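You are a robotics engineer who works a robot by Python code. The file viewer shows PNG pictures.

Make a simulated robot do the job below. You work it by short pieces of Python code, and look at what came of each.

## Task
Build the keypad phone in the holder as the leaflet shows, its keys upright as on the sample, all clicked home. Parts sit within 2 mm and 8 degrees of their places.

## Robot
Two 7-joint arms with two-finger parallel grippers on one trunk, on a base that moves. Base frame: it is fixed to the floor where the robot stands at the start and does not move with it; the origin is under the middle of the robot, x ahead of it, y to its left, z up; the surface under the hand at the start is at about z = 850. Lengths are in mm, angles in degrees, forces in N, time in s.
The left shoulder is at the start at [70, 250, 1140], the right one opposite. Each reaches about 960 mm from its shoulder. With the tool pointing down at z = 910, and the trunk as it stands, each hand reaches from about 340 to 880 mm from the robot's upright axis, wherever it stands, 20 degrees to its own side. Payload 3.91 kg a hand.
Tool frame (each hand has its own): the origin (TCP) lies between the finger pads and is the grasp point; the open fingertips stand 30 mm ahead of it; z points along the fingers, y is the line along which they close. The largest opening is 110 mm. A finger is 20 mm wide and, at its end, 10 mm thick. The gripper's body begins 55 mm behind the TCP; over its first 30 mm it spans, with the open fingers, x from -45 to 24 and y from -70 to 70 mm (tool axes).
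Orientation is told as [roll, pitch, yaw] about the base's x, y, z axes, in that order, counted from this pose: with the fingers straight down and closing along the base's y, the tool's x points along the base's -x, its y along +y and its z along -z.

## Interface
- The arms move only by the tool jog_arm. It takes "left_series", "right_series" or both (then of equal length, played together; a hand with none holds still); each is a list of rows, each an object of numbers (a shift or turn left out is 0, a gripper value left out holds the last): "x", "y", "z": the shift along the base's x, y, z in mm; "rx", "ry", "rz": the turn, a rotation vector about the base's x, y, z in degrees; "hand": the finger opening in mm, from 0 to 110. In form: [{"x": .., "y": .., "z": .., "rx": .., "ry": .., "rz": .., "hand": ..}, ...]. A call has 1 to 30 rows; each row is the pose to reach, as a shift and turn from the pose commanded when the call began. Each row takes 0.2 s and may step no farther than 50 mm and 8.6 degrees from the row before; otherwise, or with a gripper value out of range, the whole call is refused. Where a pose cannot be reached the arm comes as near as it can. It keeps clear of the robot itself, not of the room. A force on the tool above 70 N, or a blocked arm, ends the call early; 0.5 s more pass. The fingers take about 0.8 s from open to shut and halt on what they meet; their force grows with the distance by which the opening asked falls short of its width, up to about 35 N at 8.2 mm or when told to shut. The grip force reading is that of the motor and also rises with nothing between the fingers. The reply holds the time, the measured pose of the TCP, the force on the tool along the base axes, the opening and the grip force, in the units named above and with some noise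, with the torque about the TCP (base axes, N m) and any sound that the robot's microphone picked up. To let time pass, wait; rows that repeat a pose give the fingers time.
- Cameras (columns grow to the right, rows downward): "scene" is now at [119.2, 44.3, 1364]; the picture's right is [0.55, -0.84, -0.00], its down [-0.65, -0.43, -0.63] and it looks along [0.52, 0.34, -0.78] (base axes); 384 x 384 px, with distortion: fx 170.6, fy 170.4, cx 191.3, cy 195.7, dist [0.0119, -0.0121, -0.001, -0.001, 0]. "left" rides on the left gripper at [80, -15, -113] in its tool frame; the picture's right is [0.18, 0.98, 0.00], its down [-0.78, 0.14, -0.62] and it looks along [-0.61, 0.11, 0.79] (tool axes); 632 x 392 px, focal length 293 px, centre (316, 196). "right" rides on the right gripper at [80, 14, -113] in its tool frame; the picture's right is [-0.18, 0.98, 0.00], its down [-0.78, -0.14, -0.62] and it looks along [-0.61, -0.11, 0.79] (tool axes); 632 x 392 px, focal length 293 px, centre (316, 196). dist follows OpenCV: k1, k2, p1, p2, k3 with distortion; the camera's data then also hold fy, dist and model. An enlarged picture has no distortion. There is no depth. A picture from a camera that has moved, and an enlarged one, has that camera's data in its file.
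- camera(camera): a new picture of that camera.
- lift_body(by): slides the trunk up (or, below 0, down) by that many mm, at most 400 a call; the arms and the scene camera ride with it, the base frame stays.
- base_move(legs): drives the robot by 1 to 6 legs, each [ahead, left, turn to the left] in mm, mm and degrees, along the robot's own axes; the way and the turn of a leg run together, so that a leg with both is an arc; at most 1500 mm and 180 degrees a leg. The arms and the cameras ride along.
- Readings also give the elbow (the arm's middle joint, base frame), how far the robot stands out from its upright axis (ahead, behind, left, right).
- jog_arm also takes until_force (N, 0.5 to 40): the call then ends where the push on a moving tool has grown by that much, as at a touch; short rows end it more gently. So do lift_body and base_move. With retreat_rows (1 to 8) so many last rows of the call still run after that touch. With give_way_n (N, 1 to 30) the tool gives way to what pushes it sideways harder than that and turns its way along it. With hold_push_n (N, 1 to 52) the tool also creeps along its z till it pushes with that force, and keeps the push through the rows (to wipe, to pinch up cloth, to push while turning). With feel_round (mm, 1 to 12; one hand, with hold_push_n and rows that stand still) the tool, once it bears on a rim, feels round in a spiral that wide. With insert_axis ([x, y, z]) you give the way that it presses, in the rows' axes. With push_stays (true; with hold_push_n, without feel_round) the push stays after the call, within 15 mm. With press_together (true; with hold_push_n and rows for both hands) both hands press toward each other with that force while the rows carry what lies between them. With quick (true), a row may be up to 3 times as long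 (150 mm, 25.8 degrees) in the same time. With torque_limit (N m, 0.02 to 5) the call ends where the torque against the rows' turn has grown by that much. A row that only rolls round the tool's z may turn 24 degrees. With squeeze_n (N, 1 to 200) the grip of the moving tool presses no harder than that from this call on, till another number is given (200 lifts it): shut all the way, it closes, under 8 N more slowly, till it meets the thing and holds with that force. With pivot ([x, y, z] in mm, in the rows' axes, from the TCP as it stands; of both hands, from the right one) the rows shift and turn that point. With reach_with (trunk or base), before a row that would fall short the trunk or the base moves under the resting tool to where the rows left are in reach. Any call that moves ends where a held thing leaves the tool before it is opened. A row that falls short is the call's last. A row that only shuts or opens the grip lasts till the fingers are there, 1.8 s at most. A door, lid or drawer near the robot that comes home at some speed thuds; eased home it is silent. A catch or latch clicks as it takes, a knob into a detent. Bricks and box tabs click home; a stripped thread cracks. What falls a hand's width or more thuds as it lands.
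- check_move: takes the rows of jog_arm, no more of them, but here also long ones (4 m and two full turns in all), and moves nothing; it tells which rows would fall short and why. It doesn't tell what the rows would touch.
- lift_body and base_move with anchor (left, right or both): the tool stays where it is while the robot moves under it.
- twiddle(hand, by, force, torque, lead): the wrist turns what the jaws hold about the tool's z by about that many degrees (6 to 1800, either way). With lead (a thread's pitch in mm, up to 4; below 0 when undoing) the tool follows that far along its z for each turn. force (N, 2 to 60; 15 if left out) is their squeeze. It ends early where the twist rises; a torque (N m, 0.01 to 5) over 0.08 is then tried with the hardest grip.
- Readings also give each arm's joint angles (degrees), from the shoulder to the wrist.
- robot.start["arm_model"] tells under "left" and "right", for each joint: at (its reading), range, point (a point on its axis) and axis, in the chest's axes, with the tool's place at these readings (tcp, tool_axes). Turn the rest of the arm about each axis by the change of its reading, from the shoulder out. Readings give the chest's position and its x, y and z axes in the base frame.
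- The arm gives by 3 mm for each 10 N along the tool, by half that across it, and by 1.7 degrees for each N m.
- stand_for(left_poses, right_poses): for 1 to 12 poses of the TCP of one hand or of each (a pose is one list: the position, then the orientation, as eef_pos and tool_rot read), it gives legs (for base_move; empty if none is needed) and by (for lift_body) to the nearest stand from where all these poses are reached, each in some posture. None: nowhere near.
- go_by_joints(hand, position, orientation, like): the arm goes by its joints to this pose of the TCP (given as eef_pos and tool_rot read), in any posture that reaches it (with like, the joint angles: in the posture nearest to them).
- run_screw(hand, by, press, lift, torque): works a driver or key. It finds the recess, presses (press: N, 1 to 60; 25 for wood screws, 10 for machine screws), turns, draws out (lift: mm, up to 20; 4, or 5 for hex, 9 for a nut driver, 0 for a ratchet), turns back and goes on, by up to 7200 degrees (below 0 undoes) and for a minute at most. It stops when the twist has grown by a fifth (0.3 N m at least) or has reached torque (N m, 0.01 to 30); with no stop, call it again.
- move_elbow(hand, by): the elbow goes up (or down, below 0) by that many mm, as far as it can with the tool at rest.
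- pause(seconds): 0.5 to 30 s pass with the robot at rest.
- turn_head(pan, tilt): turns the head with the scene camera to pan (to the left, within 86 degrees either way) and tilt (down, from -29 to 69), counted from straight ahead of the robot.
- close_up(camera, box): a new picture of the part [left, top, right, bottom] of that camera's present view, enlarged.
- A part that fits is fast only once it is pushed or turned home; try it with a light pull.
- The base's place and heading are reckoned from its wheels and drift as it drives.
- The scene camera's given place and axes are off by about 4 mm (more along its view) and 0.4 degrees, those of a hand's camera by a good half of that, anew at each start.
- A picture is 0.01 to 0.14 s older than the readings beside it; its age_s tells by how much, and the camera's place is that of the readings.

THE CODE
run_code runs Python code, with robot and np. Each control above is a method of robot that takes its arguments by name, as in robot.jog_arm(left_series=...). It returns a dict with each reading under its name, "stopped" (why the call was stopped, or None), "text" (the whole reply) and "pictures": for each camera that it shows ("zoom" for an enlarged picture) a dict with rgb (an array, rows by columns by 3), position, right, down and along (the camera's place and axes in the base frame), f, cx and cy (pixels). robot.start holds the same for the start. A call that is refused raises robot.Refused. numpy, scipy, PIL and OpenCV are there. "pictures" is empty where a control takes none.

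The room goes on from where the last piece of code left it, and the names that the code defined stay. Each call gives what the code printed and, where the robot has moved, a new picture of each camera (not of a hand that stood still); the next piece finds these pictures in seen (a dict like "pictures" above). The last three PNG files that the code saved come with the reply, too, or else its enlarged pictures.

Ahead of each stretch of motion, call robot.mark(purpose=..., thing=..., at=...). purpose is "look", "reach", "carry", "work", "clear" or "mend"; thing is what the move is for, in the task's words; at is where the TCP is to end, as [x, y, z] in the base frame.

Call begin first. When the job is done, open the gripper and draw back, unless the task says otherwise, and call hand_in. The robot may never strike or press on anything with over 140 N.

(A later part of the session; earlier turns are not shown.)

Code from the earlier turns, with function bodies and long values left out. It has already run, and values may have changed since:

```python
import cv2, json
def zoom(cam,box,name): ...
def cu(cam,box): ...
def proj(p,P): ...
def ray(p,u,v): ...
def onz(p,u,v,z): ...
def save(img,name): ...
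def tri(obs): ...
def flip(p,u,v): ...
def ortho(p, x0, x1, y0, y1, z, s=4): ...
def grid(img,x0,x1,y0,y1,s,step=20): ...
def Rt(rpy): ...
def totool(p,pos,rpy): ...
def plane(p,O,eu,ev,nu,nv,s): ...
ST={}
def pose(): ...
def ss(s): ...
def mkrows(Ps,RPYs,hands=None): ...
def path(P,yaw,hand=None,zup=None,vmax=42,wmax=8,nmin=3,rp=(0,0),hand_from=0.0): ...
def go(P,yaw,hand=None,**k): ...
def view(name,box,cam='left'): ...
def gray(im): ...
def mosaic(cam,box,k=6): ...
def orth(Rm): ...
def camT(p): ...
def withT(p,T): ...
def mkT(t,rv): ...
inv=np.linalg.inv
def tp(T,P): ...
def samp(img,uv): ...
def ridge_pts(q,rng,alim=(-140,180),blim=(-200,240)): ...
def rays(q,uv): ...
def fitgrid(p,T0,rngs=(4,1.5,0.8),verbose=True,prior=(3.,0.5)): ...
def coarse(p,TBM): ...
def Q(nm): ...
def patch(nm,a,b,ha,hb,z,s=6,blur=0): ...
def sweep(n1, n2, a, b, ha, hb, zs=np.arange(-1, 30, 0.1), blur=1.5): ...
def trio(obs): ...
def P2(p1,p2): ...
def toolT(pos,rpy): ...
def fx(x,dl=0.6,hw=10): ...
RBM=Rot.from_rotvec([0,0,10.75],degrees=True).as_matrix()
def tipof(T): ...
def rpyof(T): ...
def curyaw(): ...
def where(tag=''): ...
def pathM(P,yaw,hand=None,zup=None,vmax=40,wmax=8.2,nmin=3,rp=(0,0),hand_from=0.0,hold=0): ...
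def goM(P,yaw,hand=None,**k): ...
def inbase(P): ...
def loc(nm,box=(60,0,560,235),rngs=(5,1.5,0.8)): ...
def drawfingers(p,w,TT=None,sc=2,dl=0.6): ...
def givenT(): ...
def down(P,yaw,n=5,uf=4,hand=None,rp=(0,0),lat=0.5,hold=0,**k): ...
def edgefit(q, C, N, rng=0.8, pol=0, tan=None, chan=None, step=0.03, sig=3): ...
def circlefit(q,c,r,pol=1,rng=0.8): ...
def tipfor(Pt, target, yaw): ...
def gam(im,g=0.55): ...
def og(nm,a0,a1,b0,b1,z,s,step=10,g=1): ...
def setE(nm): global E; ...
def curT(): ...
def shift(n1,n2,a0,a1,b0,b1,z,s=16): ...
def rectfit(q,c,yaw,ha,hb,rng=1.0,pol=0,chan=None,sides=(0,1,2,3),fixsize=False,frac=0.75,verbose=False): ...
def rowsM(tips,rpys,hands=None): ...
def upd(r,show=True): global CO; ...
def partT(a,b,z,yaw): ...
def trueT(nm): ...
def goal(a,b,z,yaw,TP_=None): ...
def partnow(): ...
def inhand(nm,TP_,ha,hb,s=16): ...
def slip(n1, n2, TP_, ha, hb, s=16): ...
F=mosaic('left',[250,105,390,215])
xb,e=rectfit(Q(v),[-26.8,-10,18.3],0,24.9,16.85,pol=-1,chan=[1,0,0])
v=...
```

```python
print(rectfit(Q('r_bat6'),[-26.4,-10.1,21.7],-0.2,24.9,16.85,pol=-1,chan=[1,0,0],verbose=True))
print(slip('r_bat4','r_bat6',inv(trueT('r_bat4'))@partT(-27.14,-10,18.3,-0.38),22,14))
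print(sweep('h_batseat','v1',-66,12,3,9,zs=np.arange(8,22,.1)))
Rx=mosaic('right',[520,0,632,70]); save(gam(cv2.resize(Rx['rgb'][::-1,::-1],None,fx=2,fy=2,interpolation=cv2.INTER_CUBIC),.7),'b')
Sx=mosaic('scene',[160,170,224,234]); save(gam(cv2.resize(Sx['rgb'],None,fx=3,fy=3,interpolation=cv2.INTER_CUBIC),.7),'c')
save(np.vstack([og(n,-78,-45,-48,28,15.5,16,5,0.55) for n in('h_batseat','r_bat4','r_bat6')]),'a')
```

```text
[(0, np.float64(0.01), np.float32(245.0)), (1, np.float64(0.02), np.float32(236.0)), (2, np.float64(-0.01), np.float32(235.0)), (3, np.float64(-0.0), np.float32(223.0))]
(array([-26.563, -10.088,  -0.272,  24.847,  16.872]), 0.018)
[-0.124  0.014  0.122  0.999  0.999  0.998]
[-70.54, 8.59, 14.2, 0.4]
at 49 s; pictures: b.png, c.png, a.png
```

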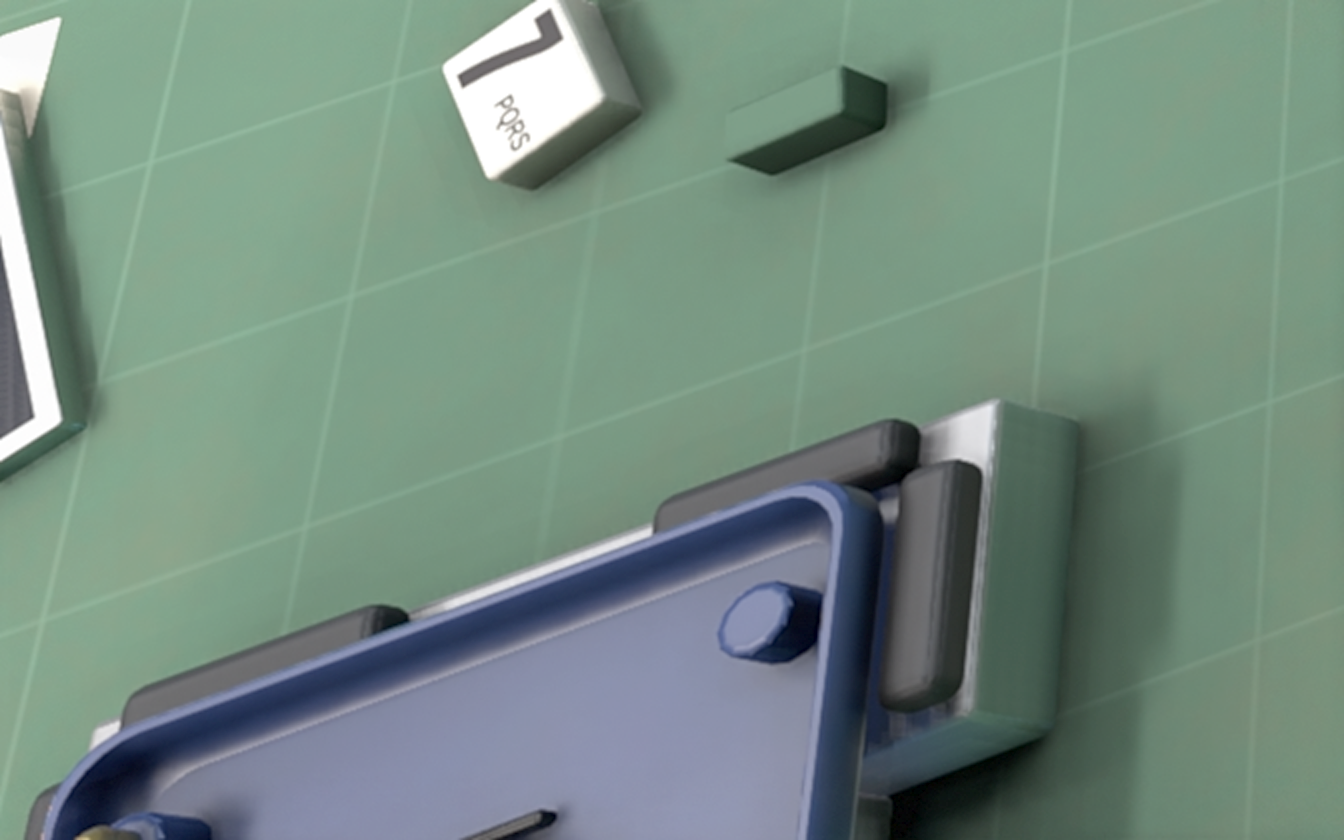

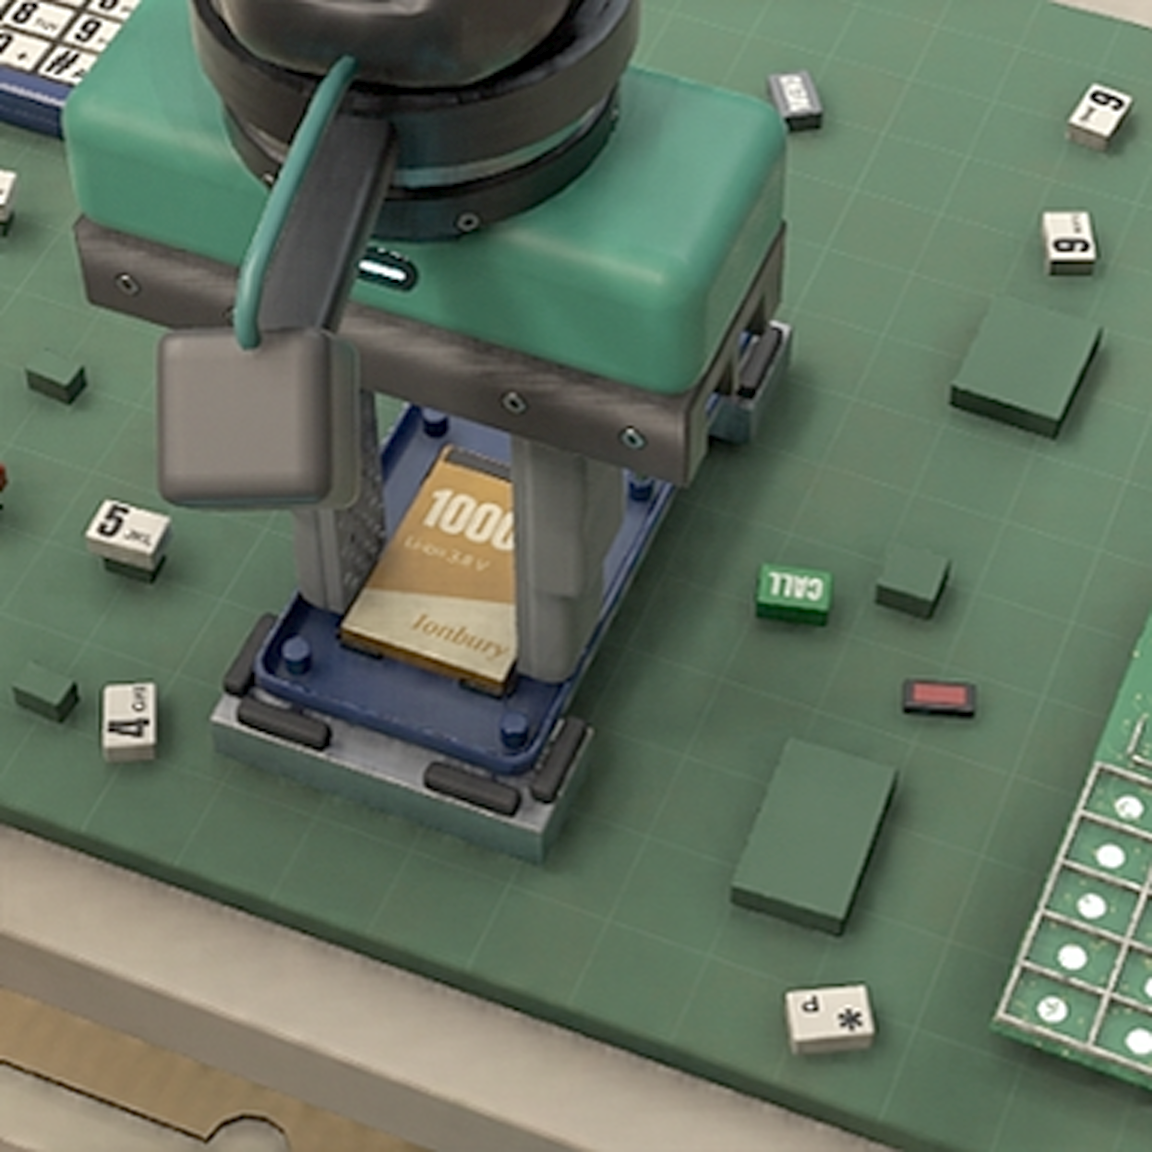

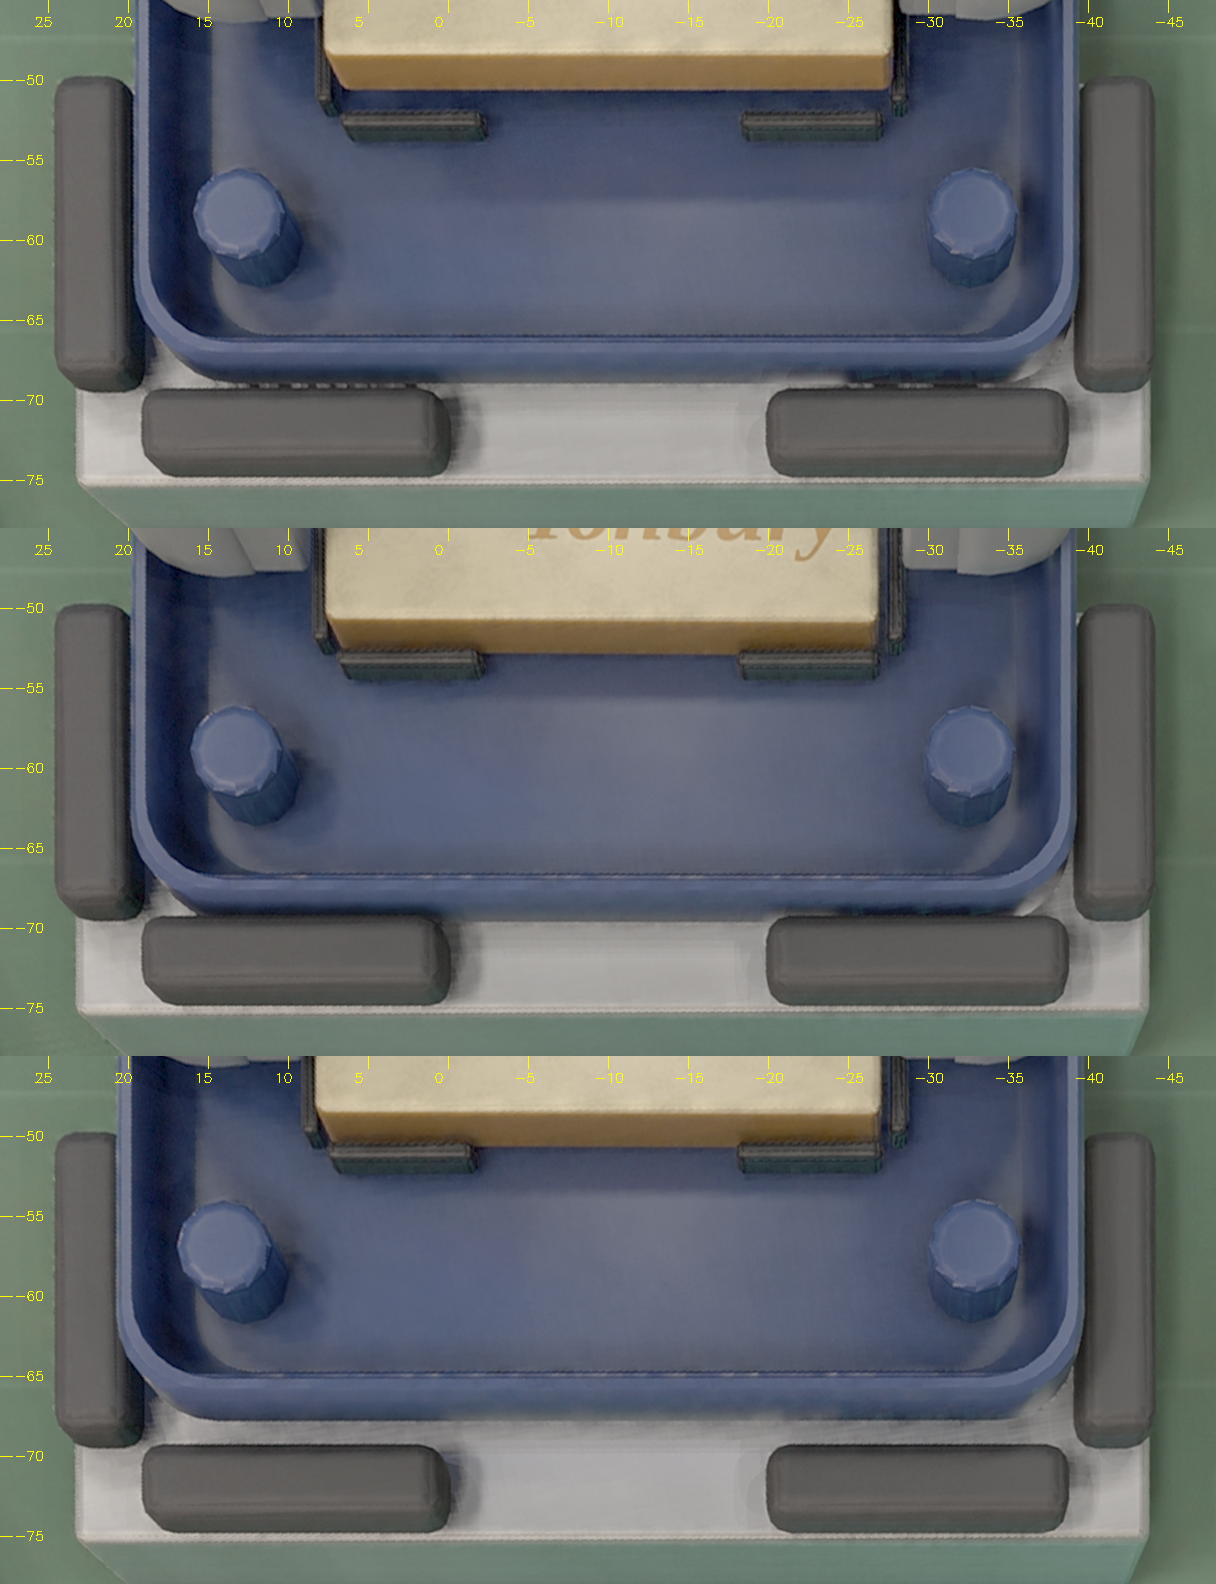

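```python
p0=tipof(curT())
down([p0[0]-0.3,p0[1]+0.25,19.3],0.0,rp=(-0.45,-0.2),n=4,uf=4,lat=0.2)
v=loc('r_bat7',box=(100,0,530,235),rngs=(3,0.8))
z=tipof(curT())[2]+0.2
print(rectfit(Q(v),[-26.8,-9.9,z],-0.1,24.9,16.85,pol=-1,chan=[1,0,0]))
if z<20.8:
    r=upd(robot.jog_arm(left_series=[{'hand':29.9}]))
    r=upd(robot.jog_arm(left_series=[{'hand':35.05},{},{},{}]))
    v=loc('r_bat8',box=(100,0,530,235),rngs=(3,0.8))
    for zz in(18.3,z): print(zz,rectfit(Q(v),[-26.8,-9.9,zz],-0.1,24.9,16.85,pol=-1,chan=[1,0,0]))
F=mosaic('left',[250,105,390,215]); save(gam(drawfingers(F,ST['left_grip_width'])),'a')
```

```text
t 49.7 pos [413.7, 263.7, 908.4] rot [0.1, -0.2, 10.6] F [-0.6, -0.8, -0.4] M [-0.02, 0.03, -0.03] w 34.6 gf 0.1 stop None ["left joints allow a turn about the tool's z of: [250.0, -90.0]"]
  est tip(mat) [-37.3  -10.31  20.18] rpy [-0.1  -0.46 -0.3 ]
grid n 353 inl 353 sd 0.043 shift [-1.02  0.63 -0.5   0.07  0.1   0.08] sig [0.024 0.021 0.018 0.004 0.008 0.003]
r_bat7 tip(mat) [-38.6   -9.4   19.55] rpy [-0.03 -0.35 -0.22]
   cam-in-read-tool [  79.29  -12.97 -111.4 ] given-vs-true cam [ 0.28 -1.43 -1.24]
(array([-27.298,  -9.423,  -0.448,  24.893,  16.874]), 0.036)
t 50.7 pos [414.0, 263.2, 908.1] rot [0.1, -0.2, 11.0] F [-0.5, -1.0, -0.1] M [-0.02, -0.01, -0.04] w 33.4 gf 13.3 stop None ['left_mean force: [0.33, -0.59, 0.04]', 'right_mean force: [-0.18, 0.13, -0.08]', "left joints allow a turn about the tool's z of: [250.0, -90.0]"]
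t 51.7 pos [413.6, 263.2, 908.5] rot [0.0, -0.5, 10.6] F [0.9, -2.0, 1.2] M [0.02, -0.02, -0.11] w 43.8 gf 28.8 stop None ['left_mean force: [0.15, -1.22, 1.68]', 'right_mean force: [0.05, -0.01, -0.2]', "left joints allow a turn about the tool's z of: [250.0, -90.0]", 'heard: pop']
grid n 154 inl 154 sd 0.033 shift [ 0.67 -0.    0.28  0.02  0.06  0.67] sig [0.059 1.957 0.084 0.01  0.027 0.006]
r_bat8 tip(mat) [-38.31  -8.93  19.85] rpy [-0.11 -0.59  0.45]
   cam-in-read-tool [  78.51  -12.18 -112.99] given-vs-true cam [ 0.4  -0.65  0.07]
18.3 (array([-26.394, -10.275,  -0.849,  25.119,  17.648]), 0.163)
19.7521857296662 (array([-27.279, -10.371,  -1.828,  24.945,  17.536]), 0.167)
at 71 s; pictures: scene, left, a.png
```

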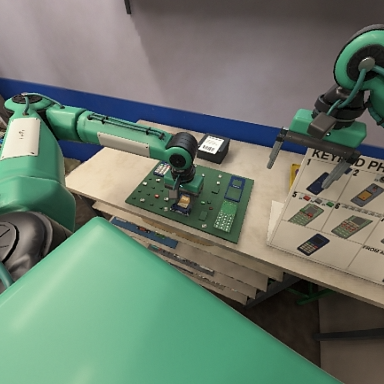

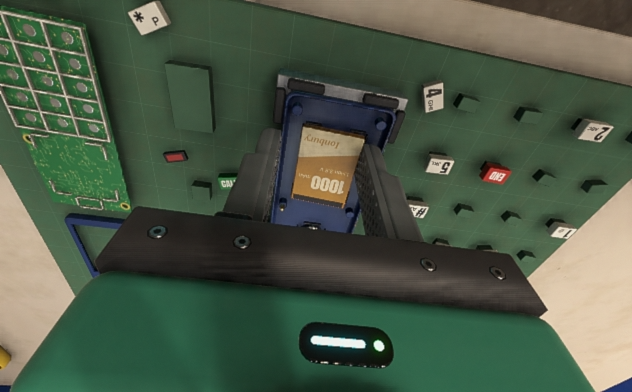

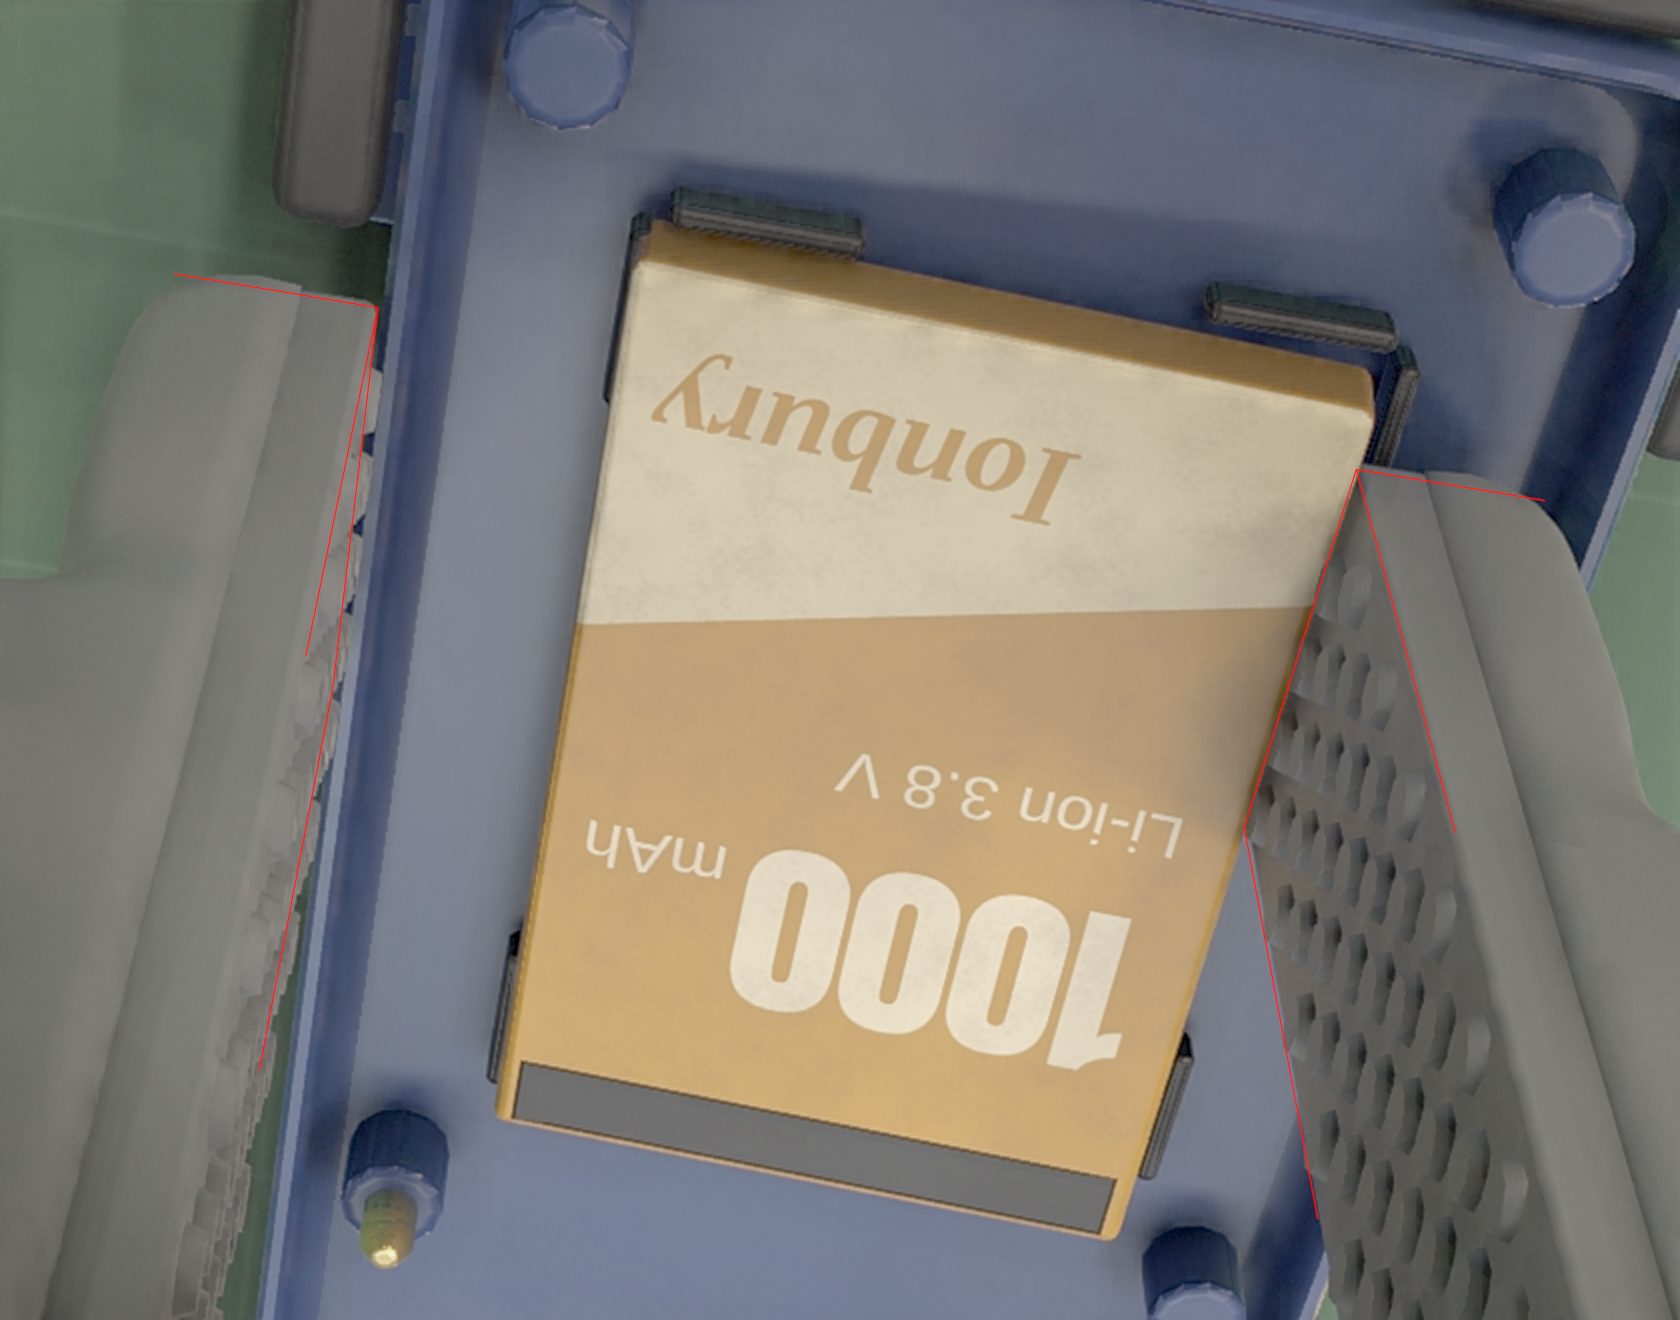

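```python
r=upd(robot.pause(seconds=0.5))
v=loc('m1',box=(60,0,600,235),rngs=(8,3,1.5,0.8))
save(np.hstack([og(n,-85,15,-55,35,15.5,9,5,0.6) for n in('h_batseat','m1')]),'a')
save(v['rgb'][::-1,::-1][::2,::2],'b')
Sx=mosaic('scene',[120,140,262,250]); save(cv2.resize(Sx['rgb'],None,fx=2,fy=2,interpolation=cv2.INTER_CUBIC),'c')
print(ST['chest position'],ST['robot x, y, heading'])
```

```text
t 73.8 pos [413.4, 263.3, 908.6] rot [0.0, -0.4, 10.6] F [0.1, -1.0, 2.6] M [-0.03, 0.03, -0.15] w 43.8 gf 29.0 stop None ['left_mean force: [0.58, -1.72, 2.38]', 'right_mean force: [0.13, 0.11, -0.32]']
grid n 405 inl 405 sd 0.041 shift [-0.23 -7.2  -0.44 -0.02 -0.17 -0.03] sig [0.019 0.016 0.015 0.003 0.007 0.002]
m1 tip(mat) [-38.33 -16.1   19.75] rpy [-0.14 -0.67  0.42]
   cam-in-read-tool [  78.53  -12.32 -112.75] given-vs-true cam [0.61 6.41 0.27]
[3.9, 0.8, 1131.8] [2.9, -0.7, 0.0]
at 101 s; pictures: scene, a.png, b.png, c.png
```

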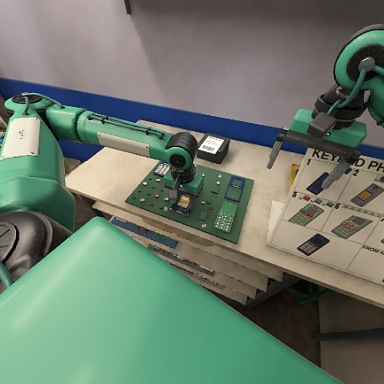

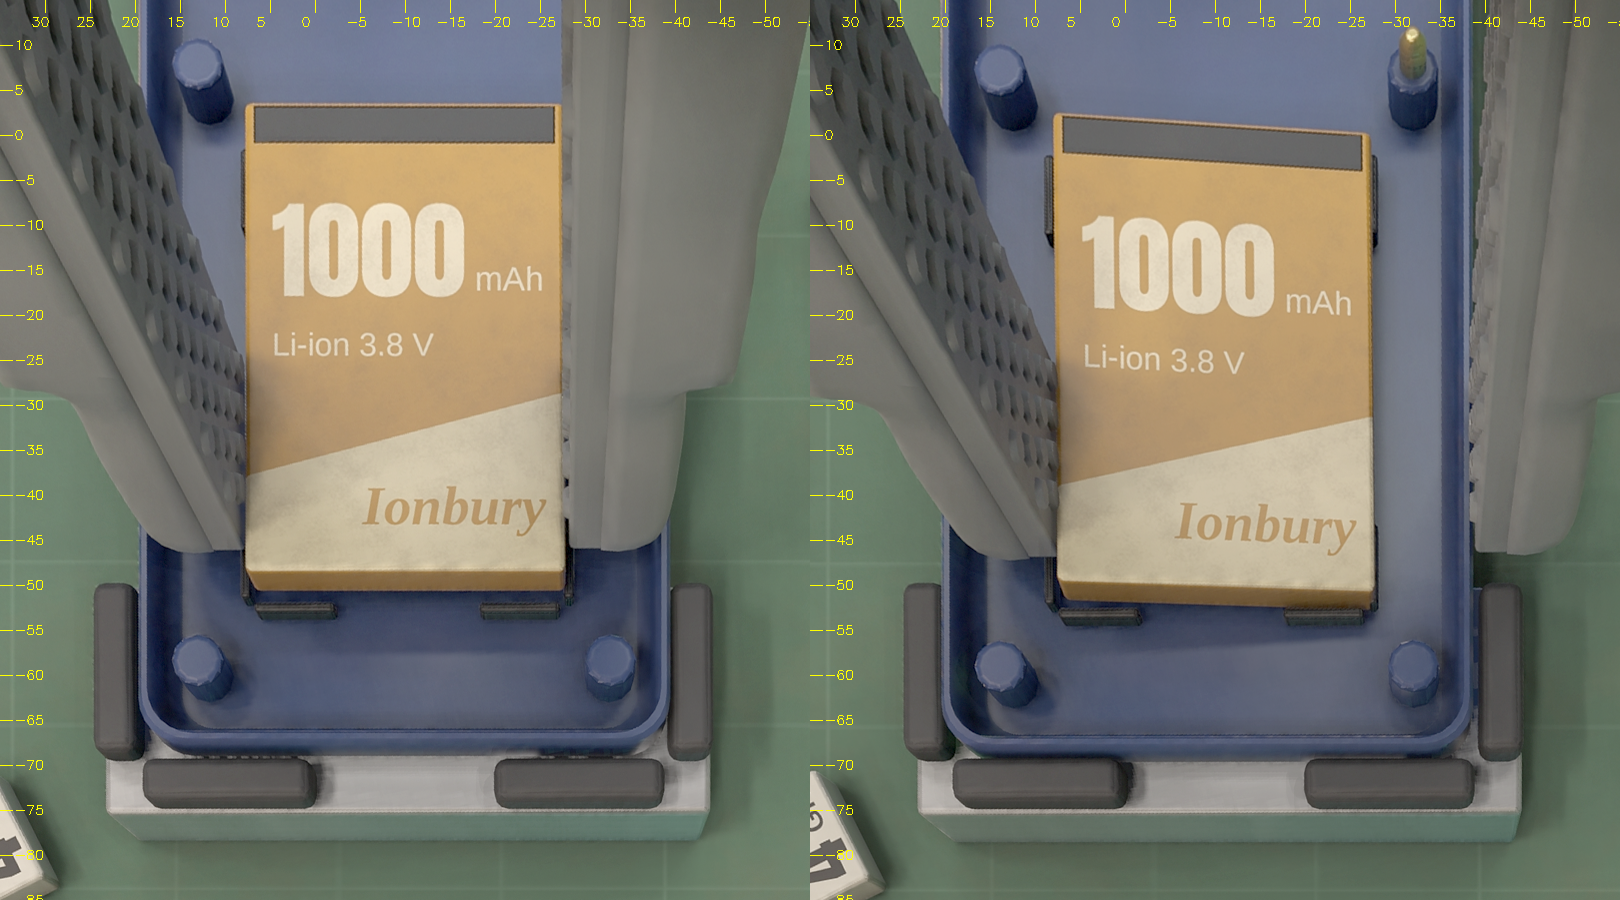

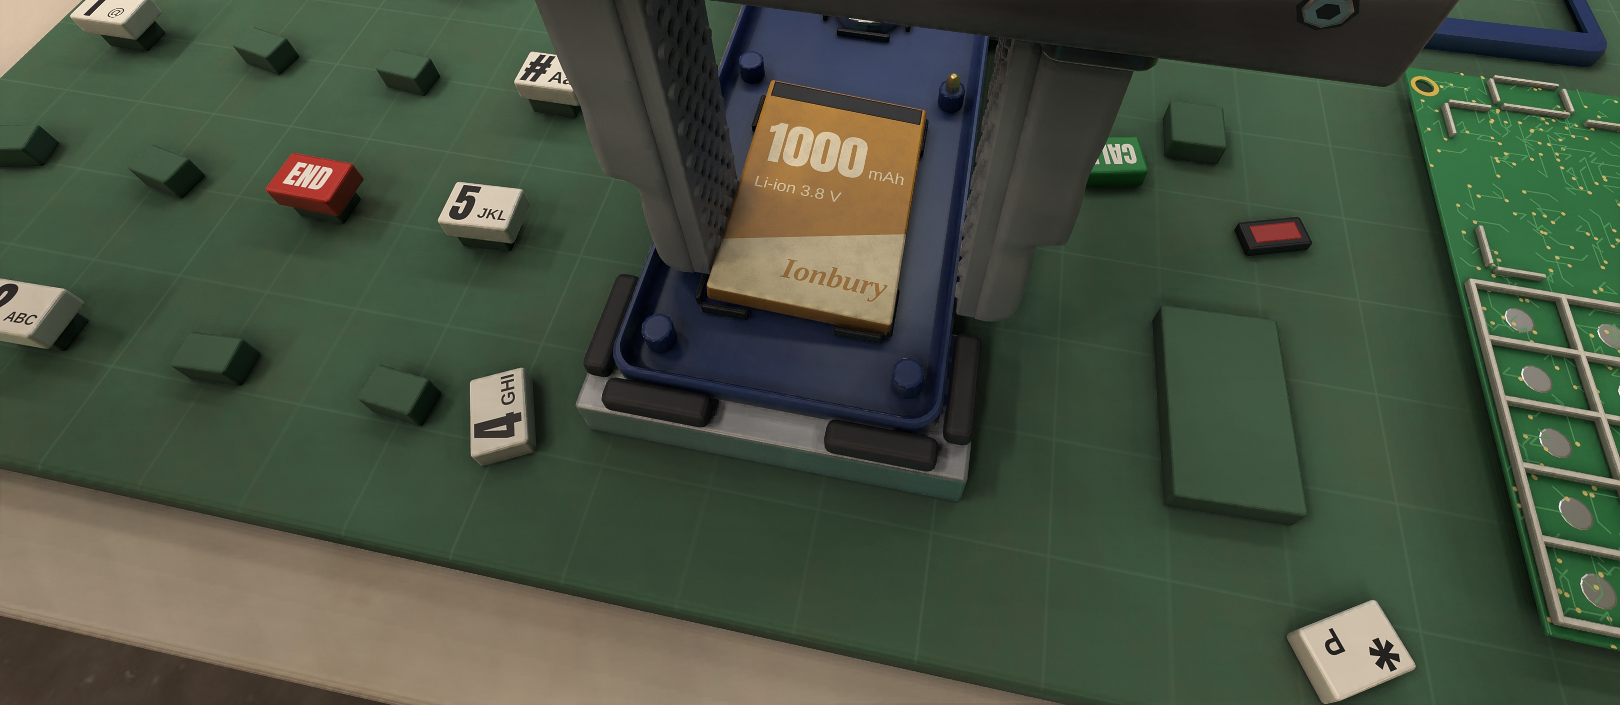

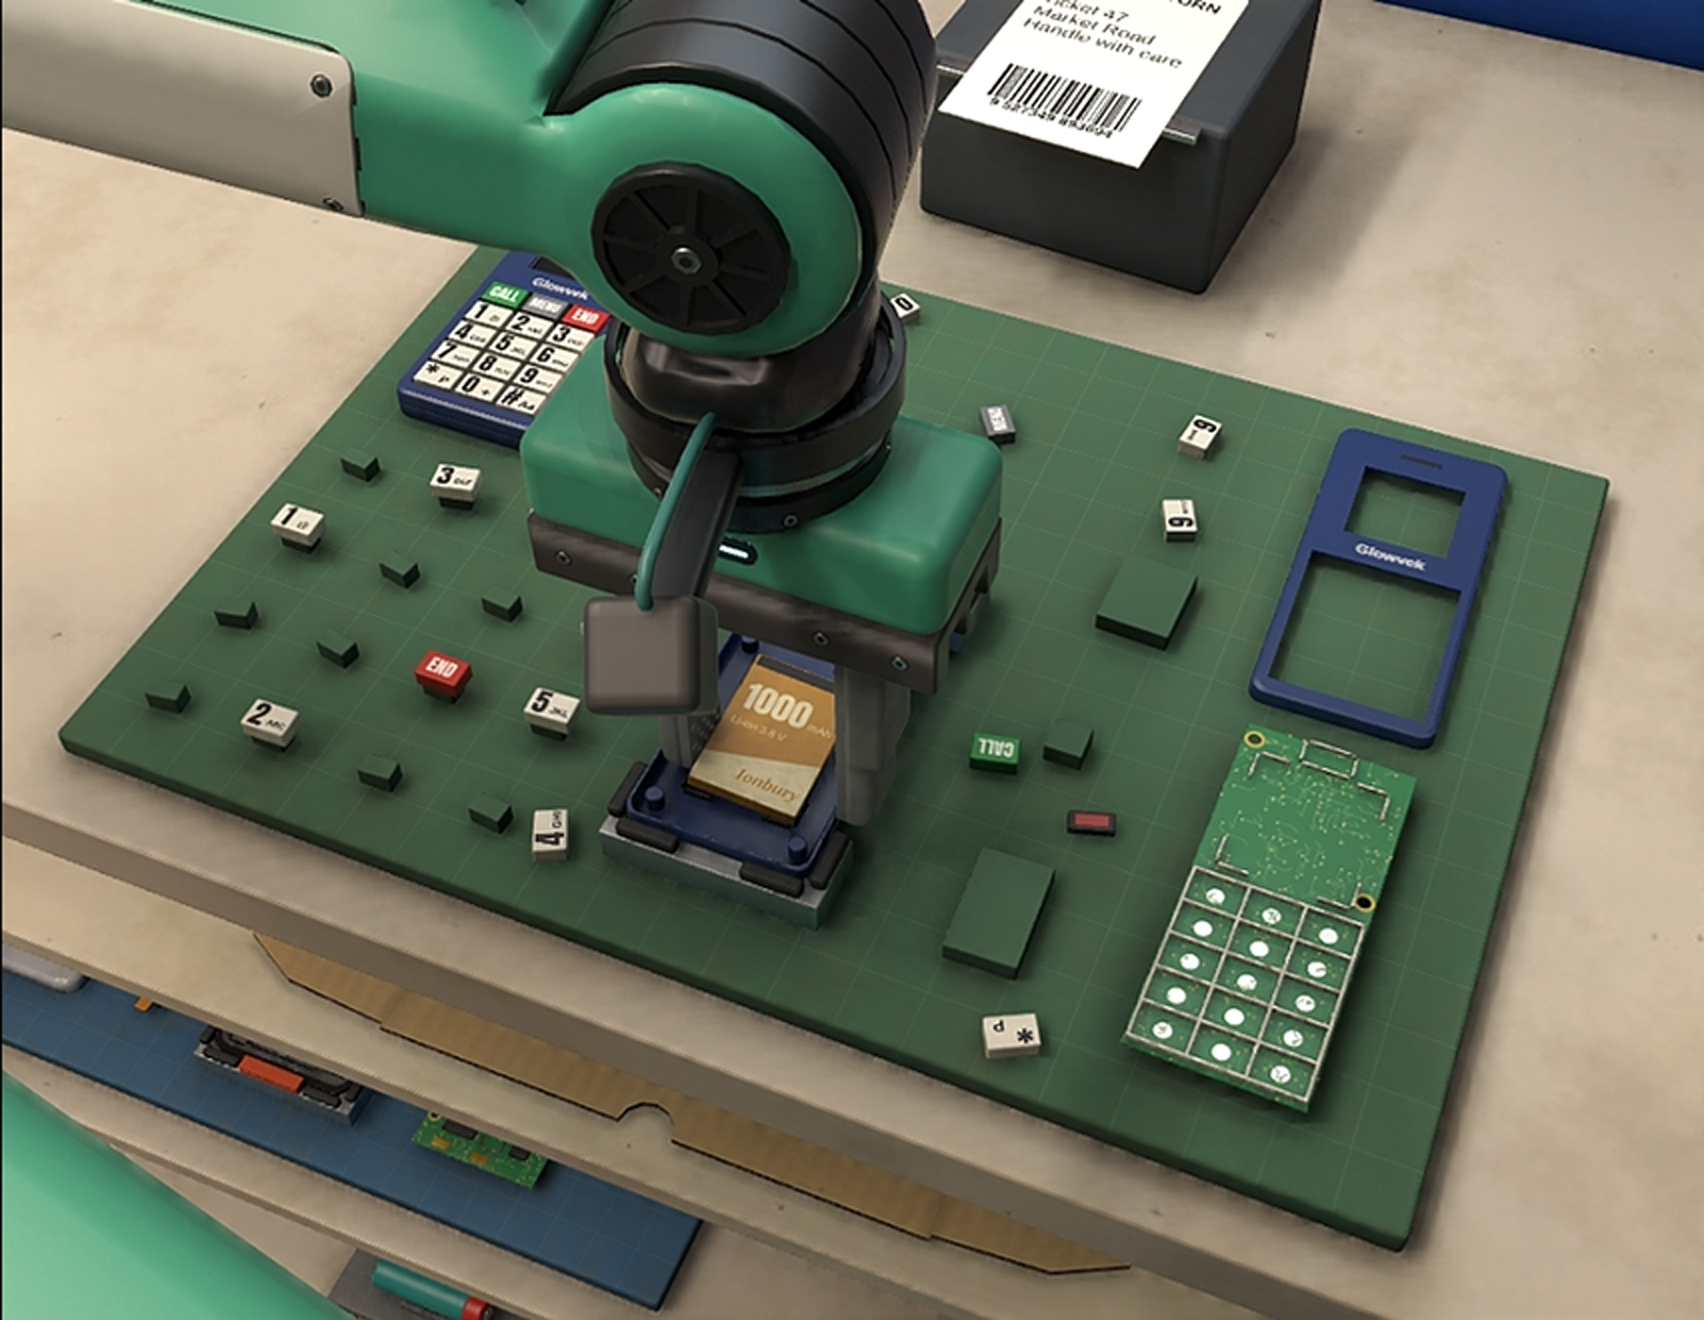

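```python
robot.mark(purpose="mend",thing="battery",at=inbase([-38.3,-17,26]))
d=RBM@np.array([0,-0.8,0.8])
r=upd(robot.jog_arm(left_series=[{'x':d[0],'y':d[1],'z':d[2],'hand':48.0}]))
F=mosaic('left',[250,105,390,215]); save(gam(drawfingers(F,ST['left_grip_width'])),'a')
```

```text
t 102.3 pos [414.2, 263.2, 908.6] rot [0.0, -0.3, 11.0] F [0.3, 0.1, 0.2] M [0.03, 0.02, 0.01] w 47.6 gf 0.1 stop None ["left joints allow a turn about the tool's z of: [250.0, -90.0]"]
at 102 s; pictures: scene, left, a.png
```

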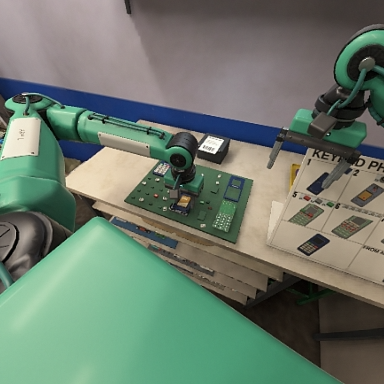

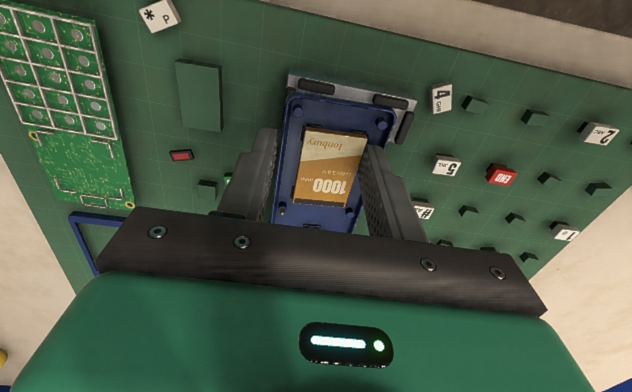

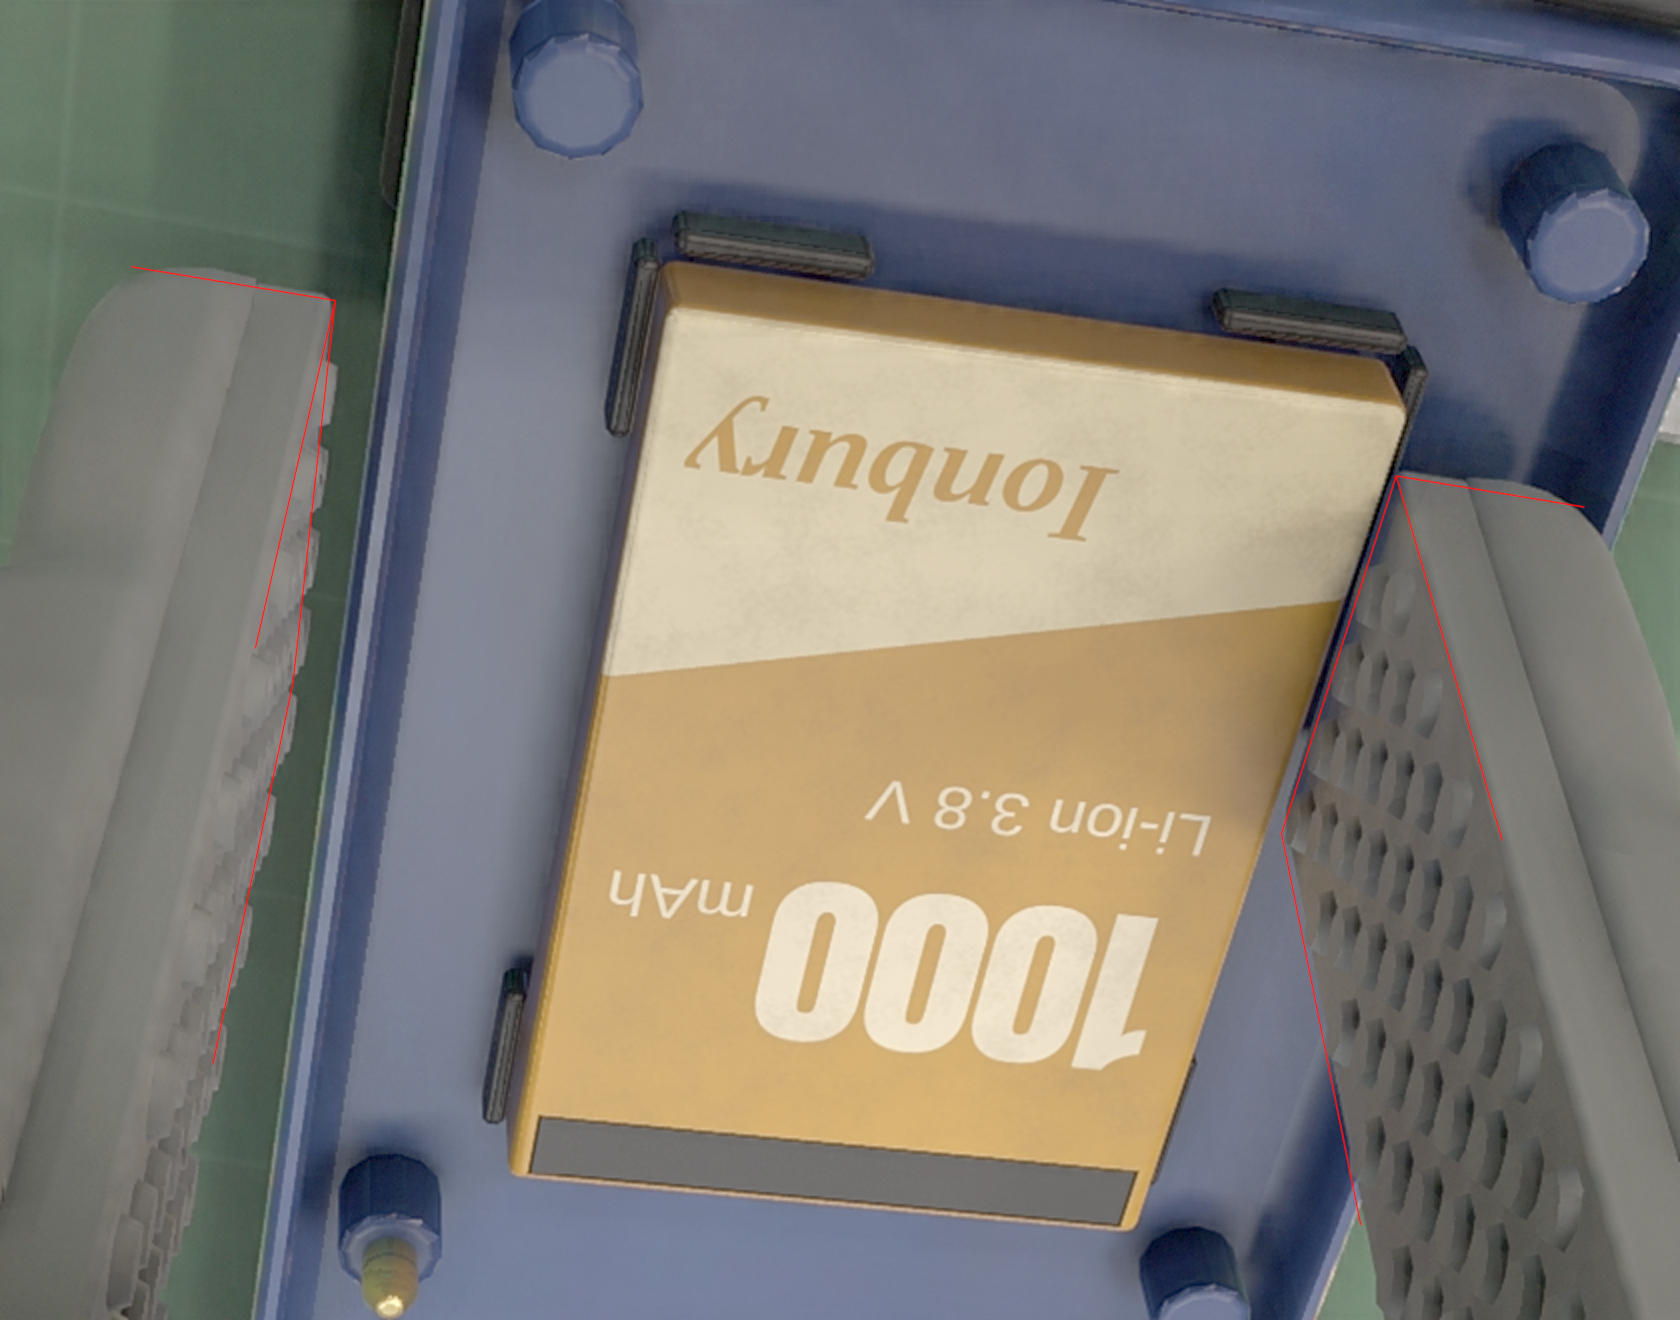

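```python
v=loc('m2',box=(60,0,600,235),rngs=(8,3,1.5,0.8))
save(np.hstack([og(n,-85,45,-55,35,18,9,5,0.6) for n in('r_bat4','m2')]),'a')
Rx=mosaic('right',[520,0,632,70]); save(gam(cv2.resize(Rx['rgb'][::-1,::-1],None,fx=2,fy=2,interpolation=cv2.INTER_CUBIC),.7),'b')
Sx=mosaic('scene',[155,170,219,234]); save(gam(cv2.resize(Sx['rgb'],None,fx=3,fy=3,interpolation=cv2.INTER_CUBIC),.7),'c')
```

```text
grid n 405 inl 405 sd 0.040 shift [ 0.34 -4.72  0.14 -0.02  0.07  0.31] sig [0.017 0.015 0.014 0.003 0.006 0.002]
m2 tip(mat) [-37.54 -20.68  19.79] rpy [-0.16 -0.5   1.12]
   cam-in-read-tool [  80.76  -12.82 -111.72] given-vs-true cam [-1.99 10.62 -0.91]
at 102 s; pictures: a.png, b.png, c.png
```

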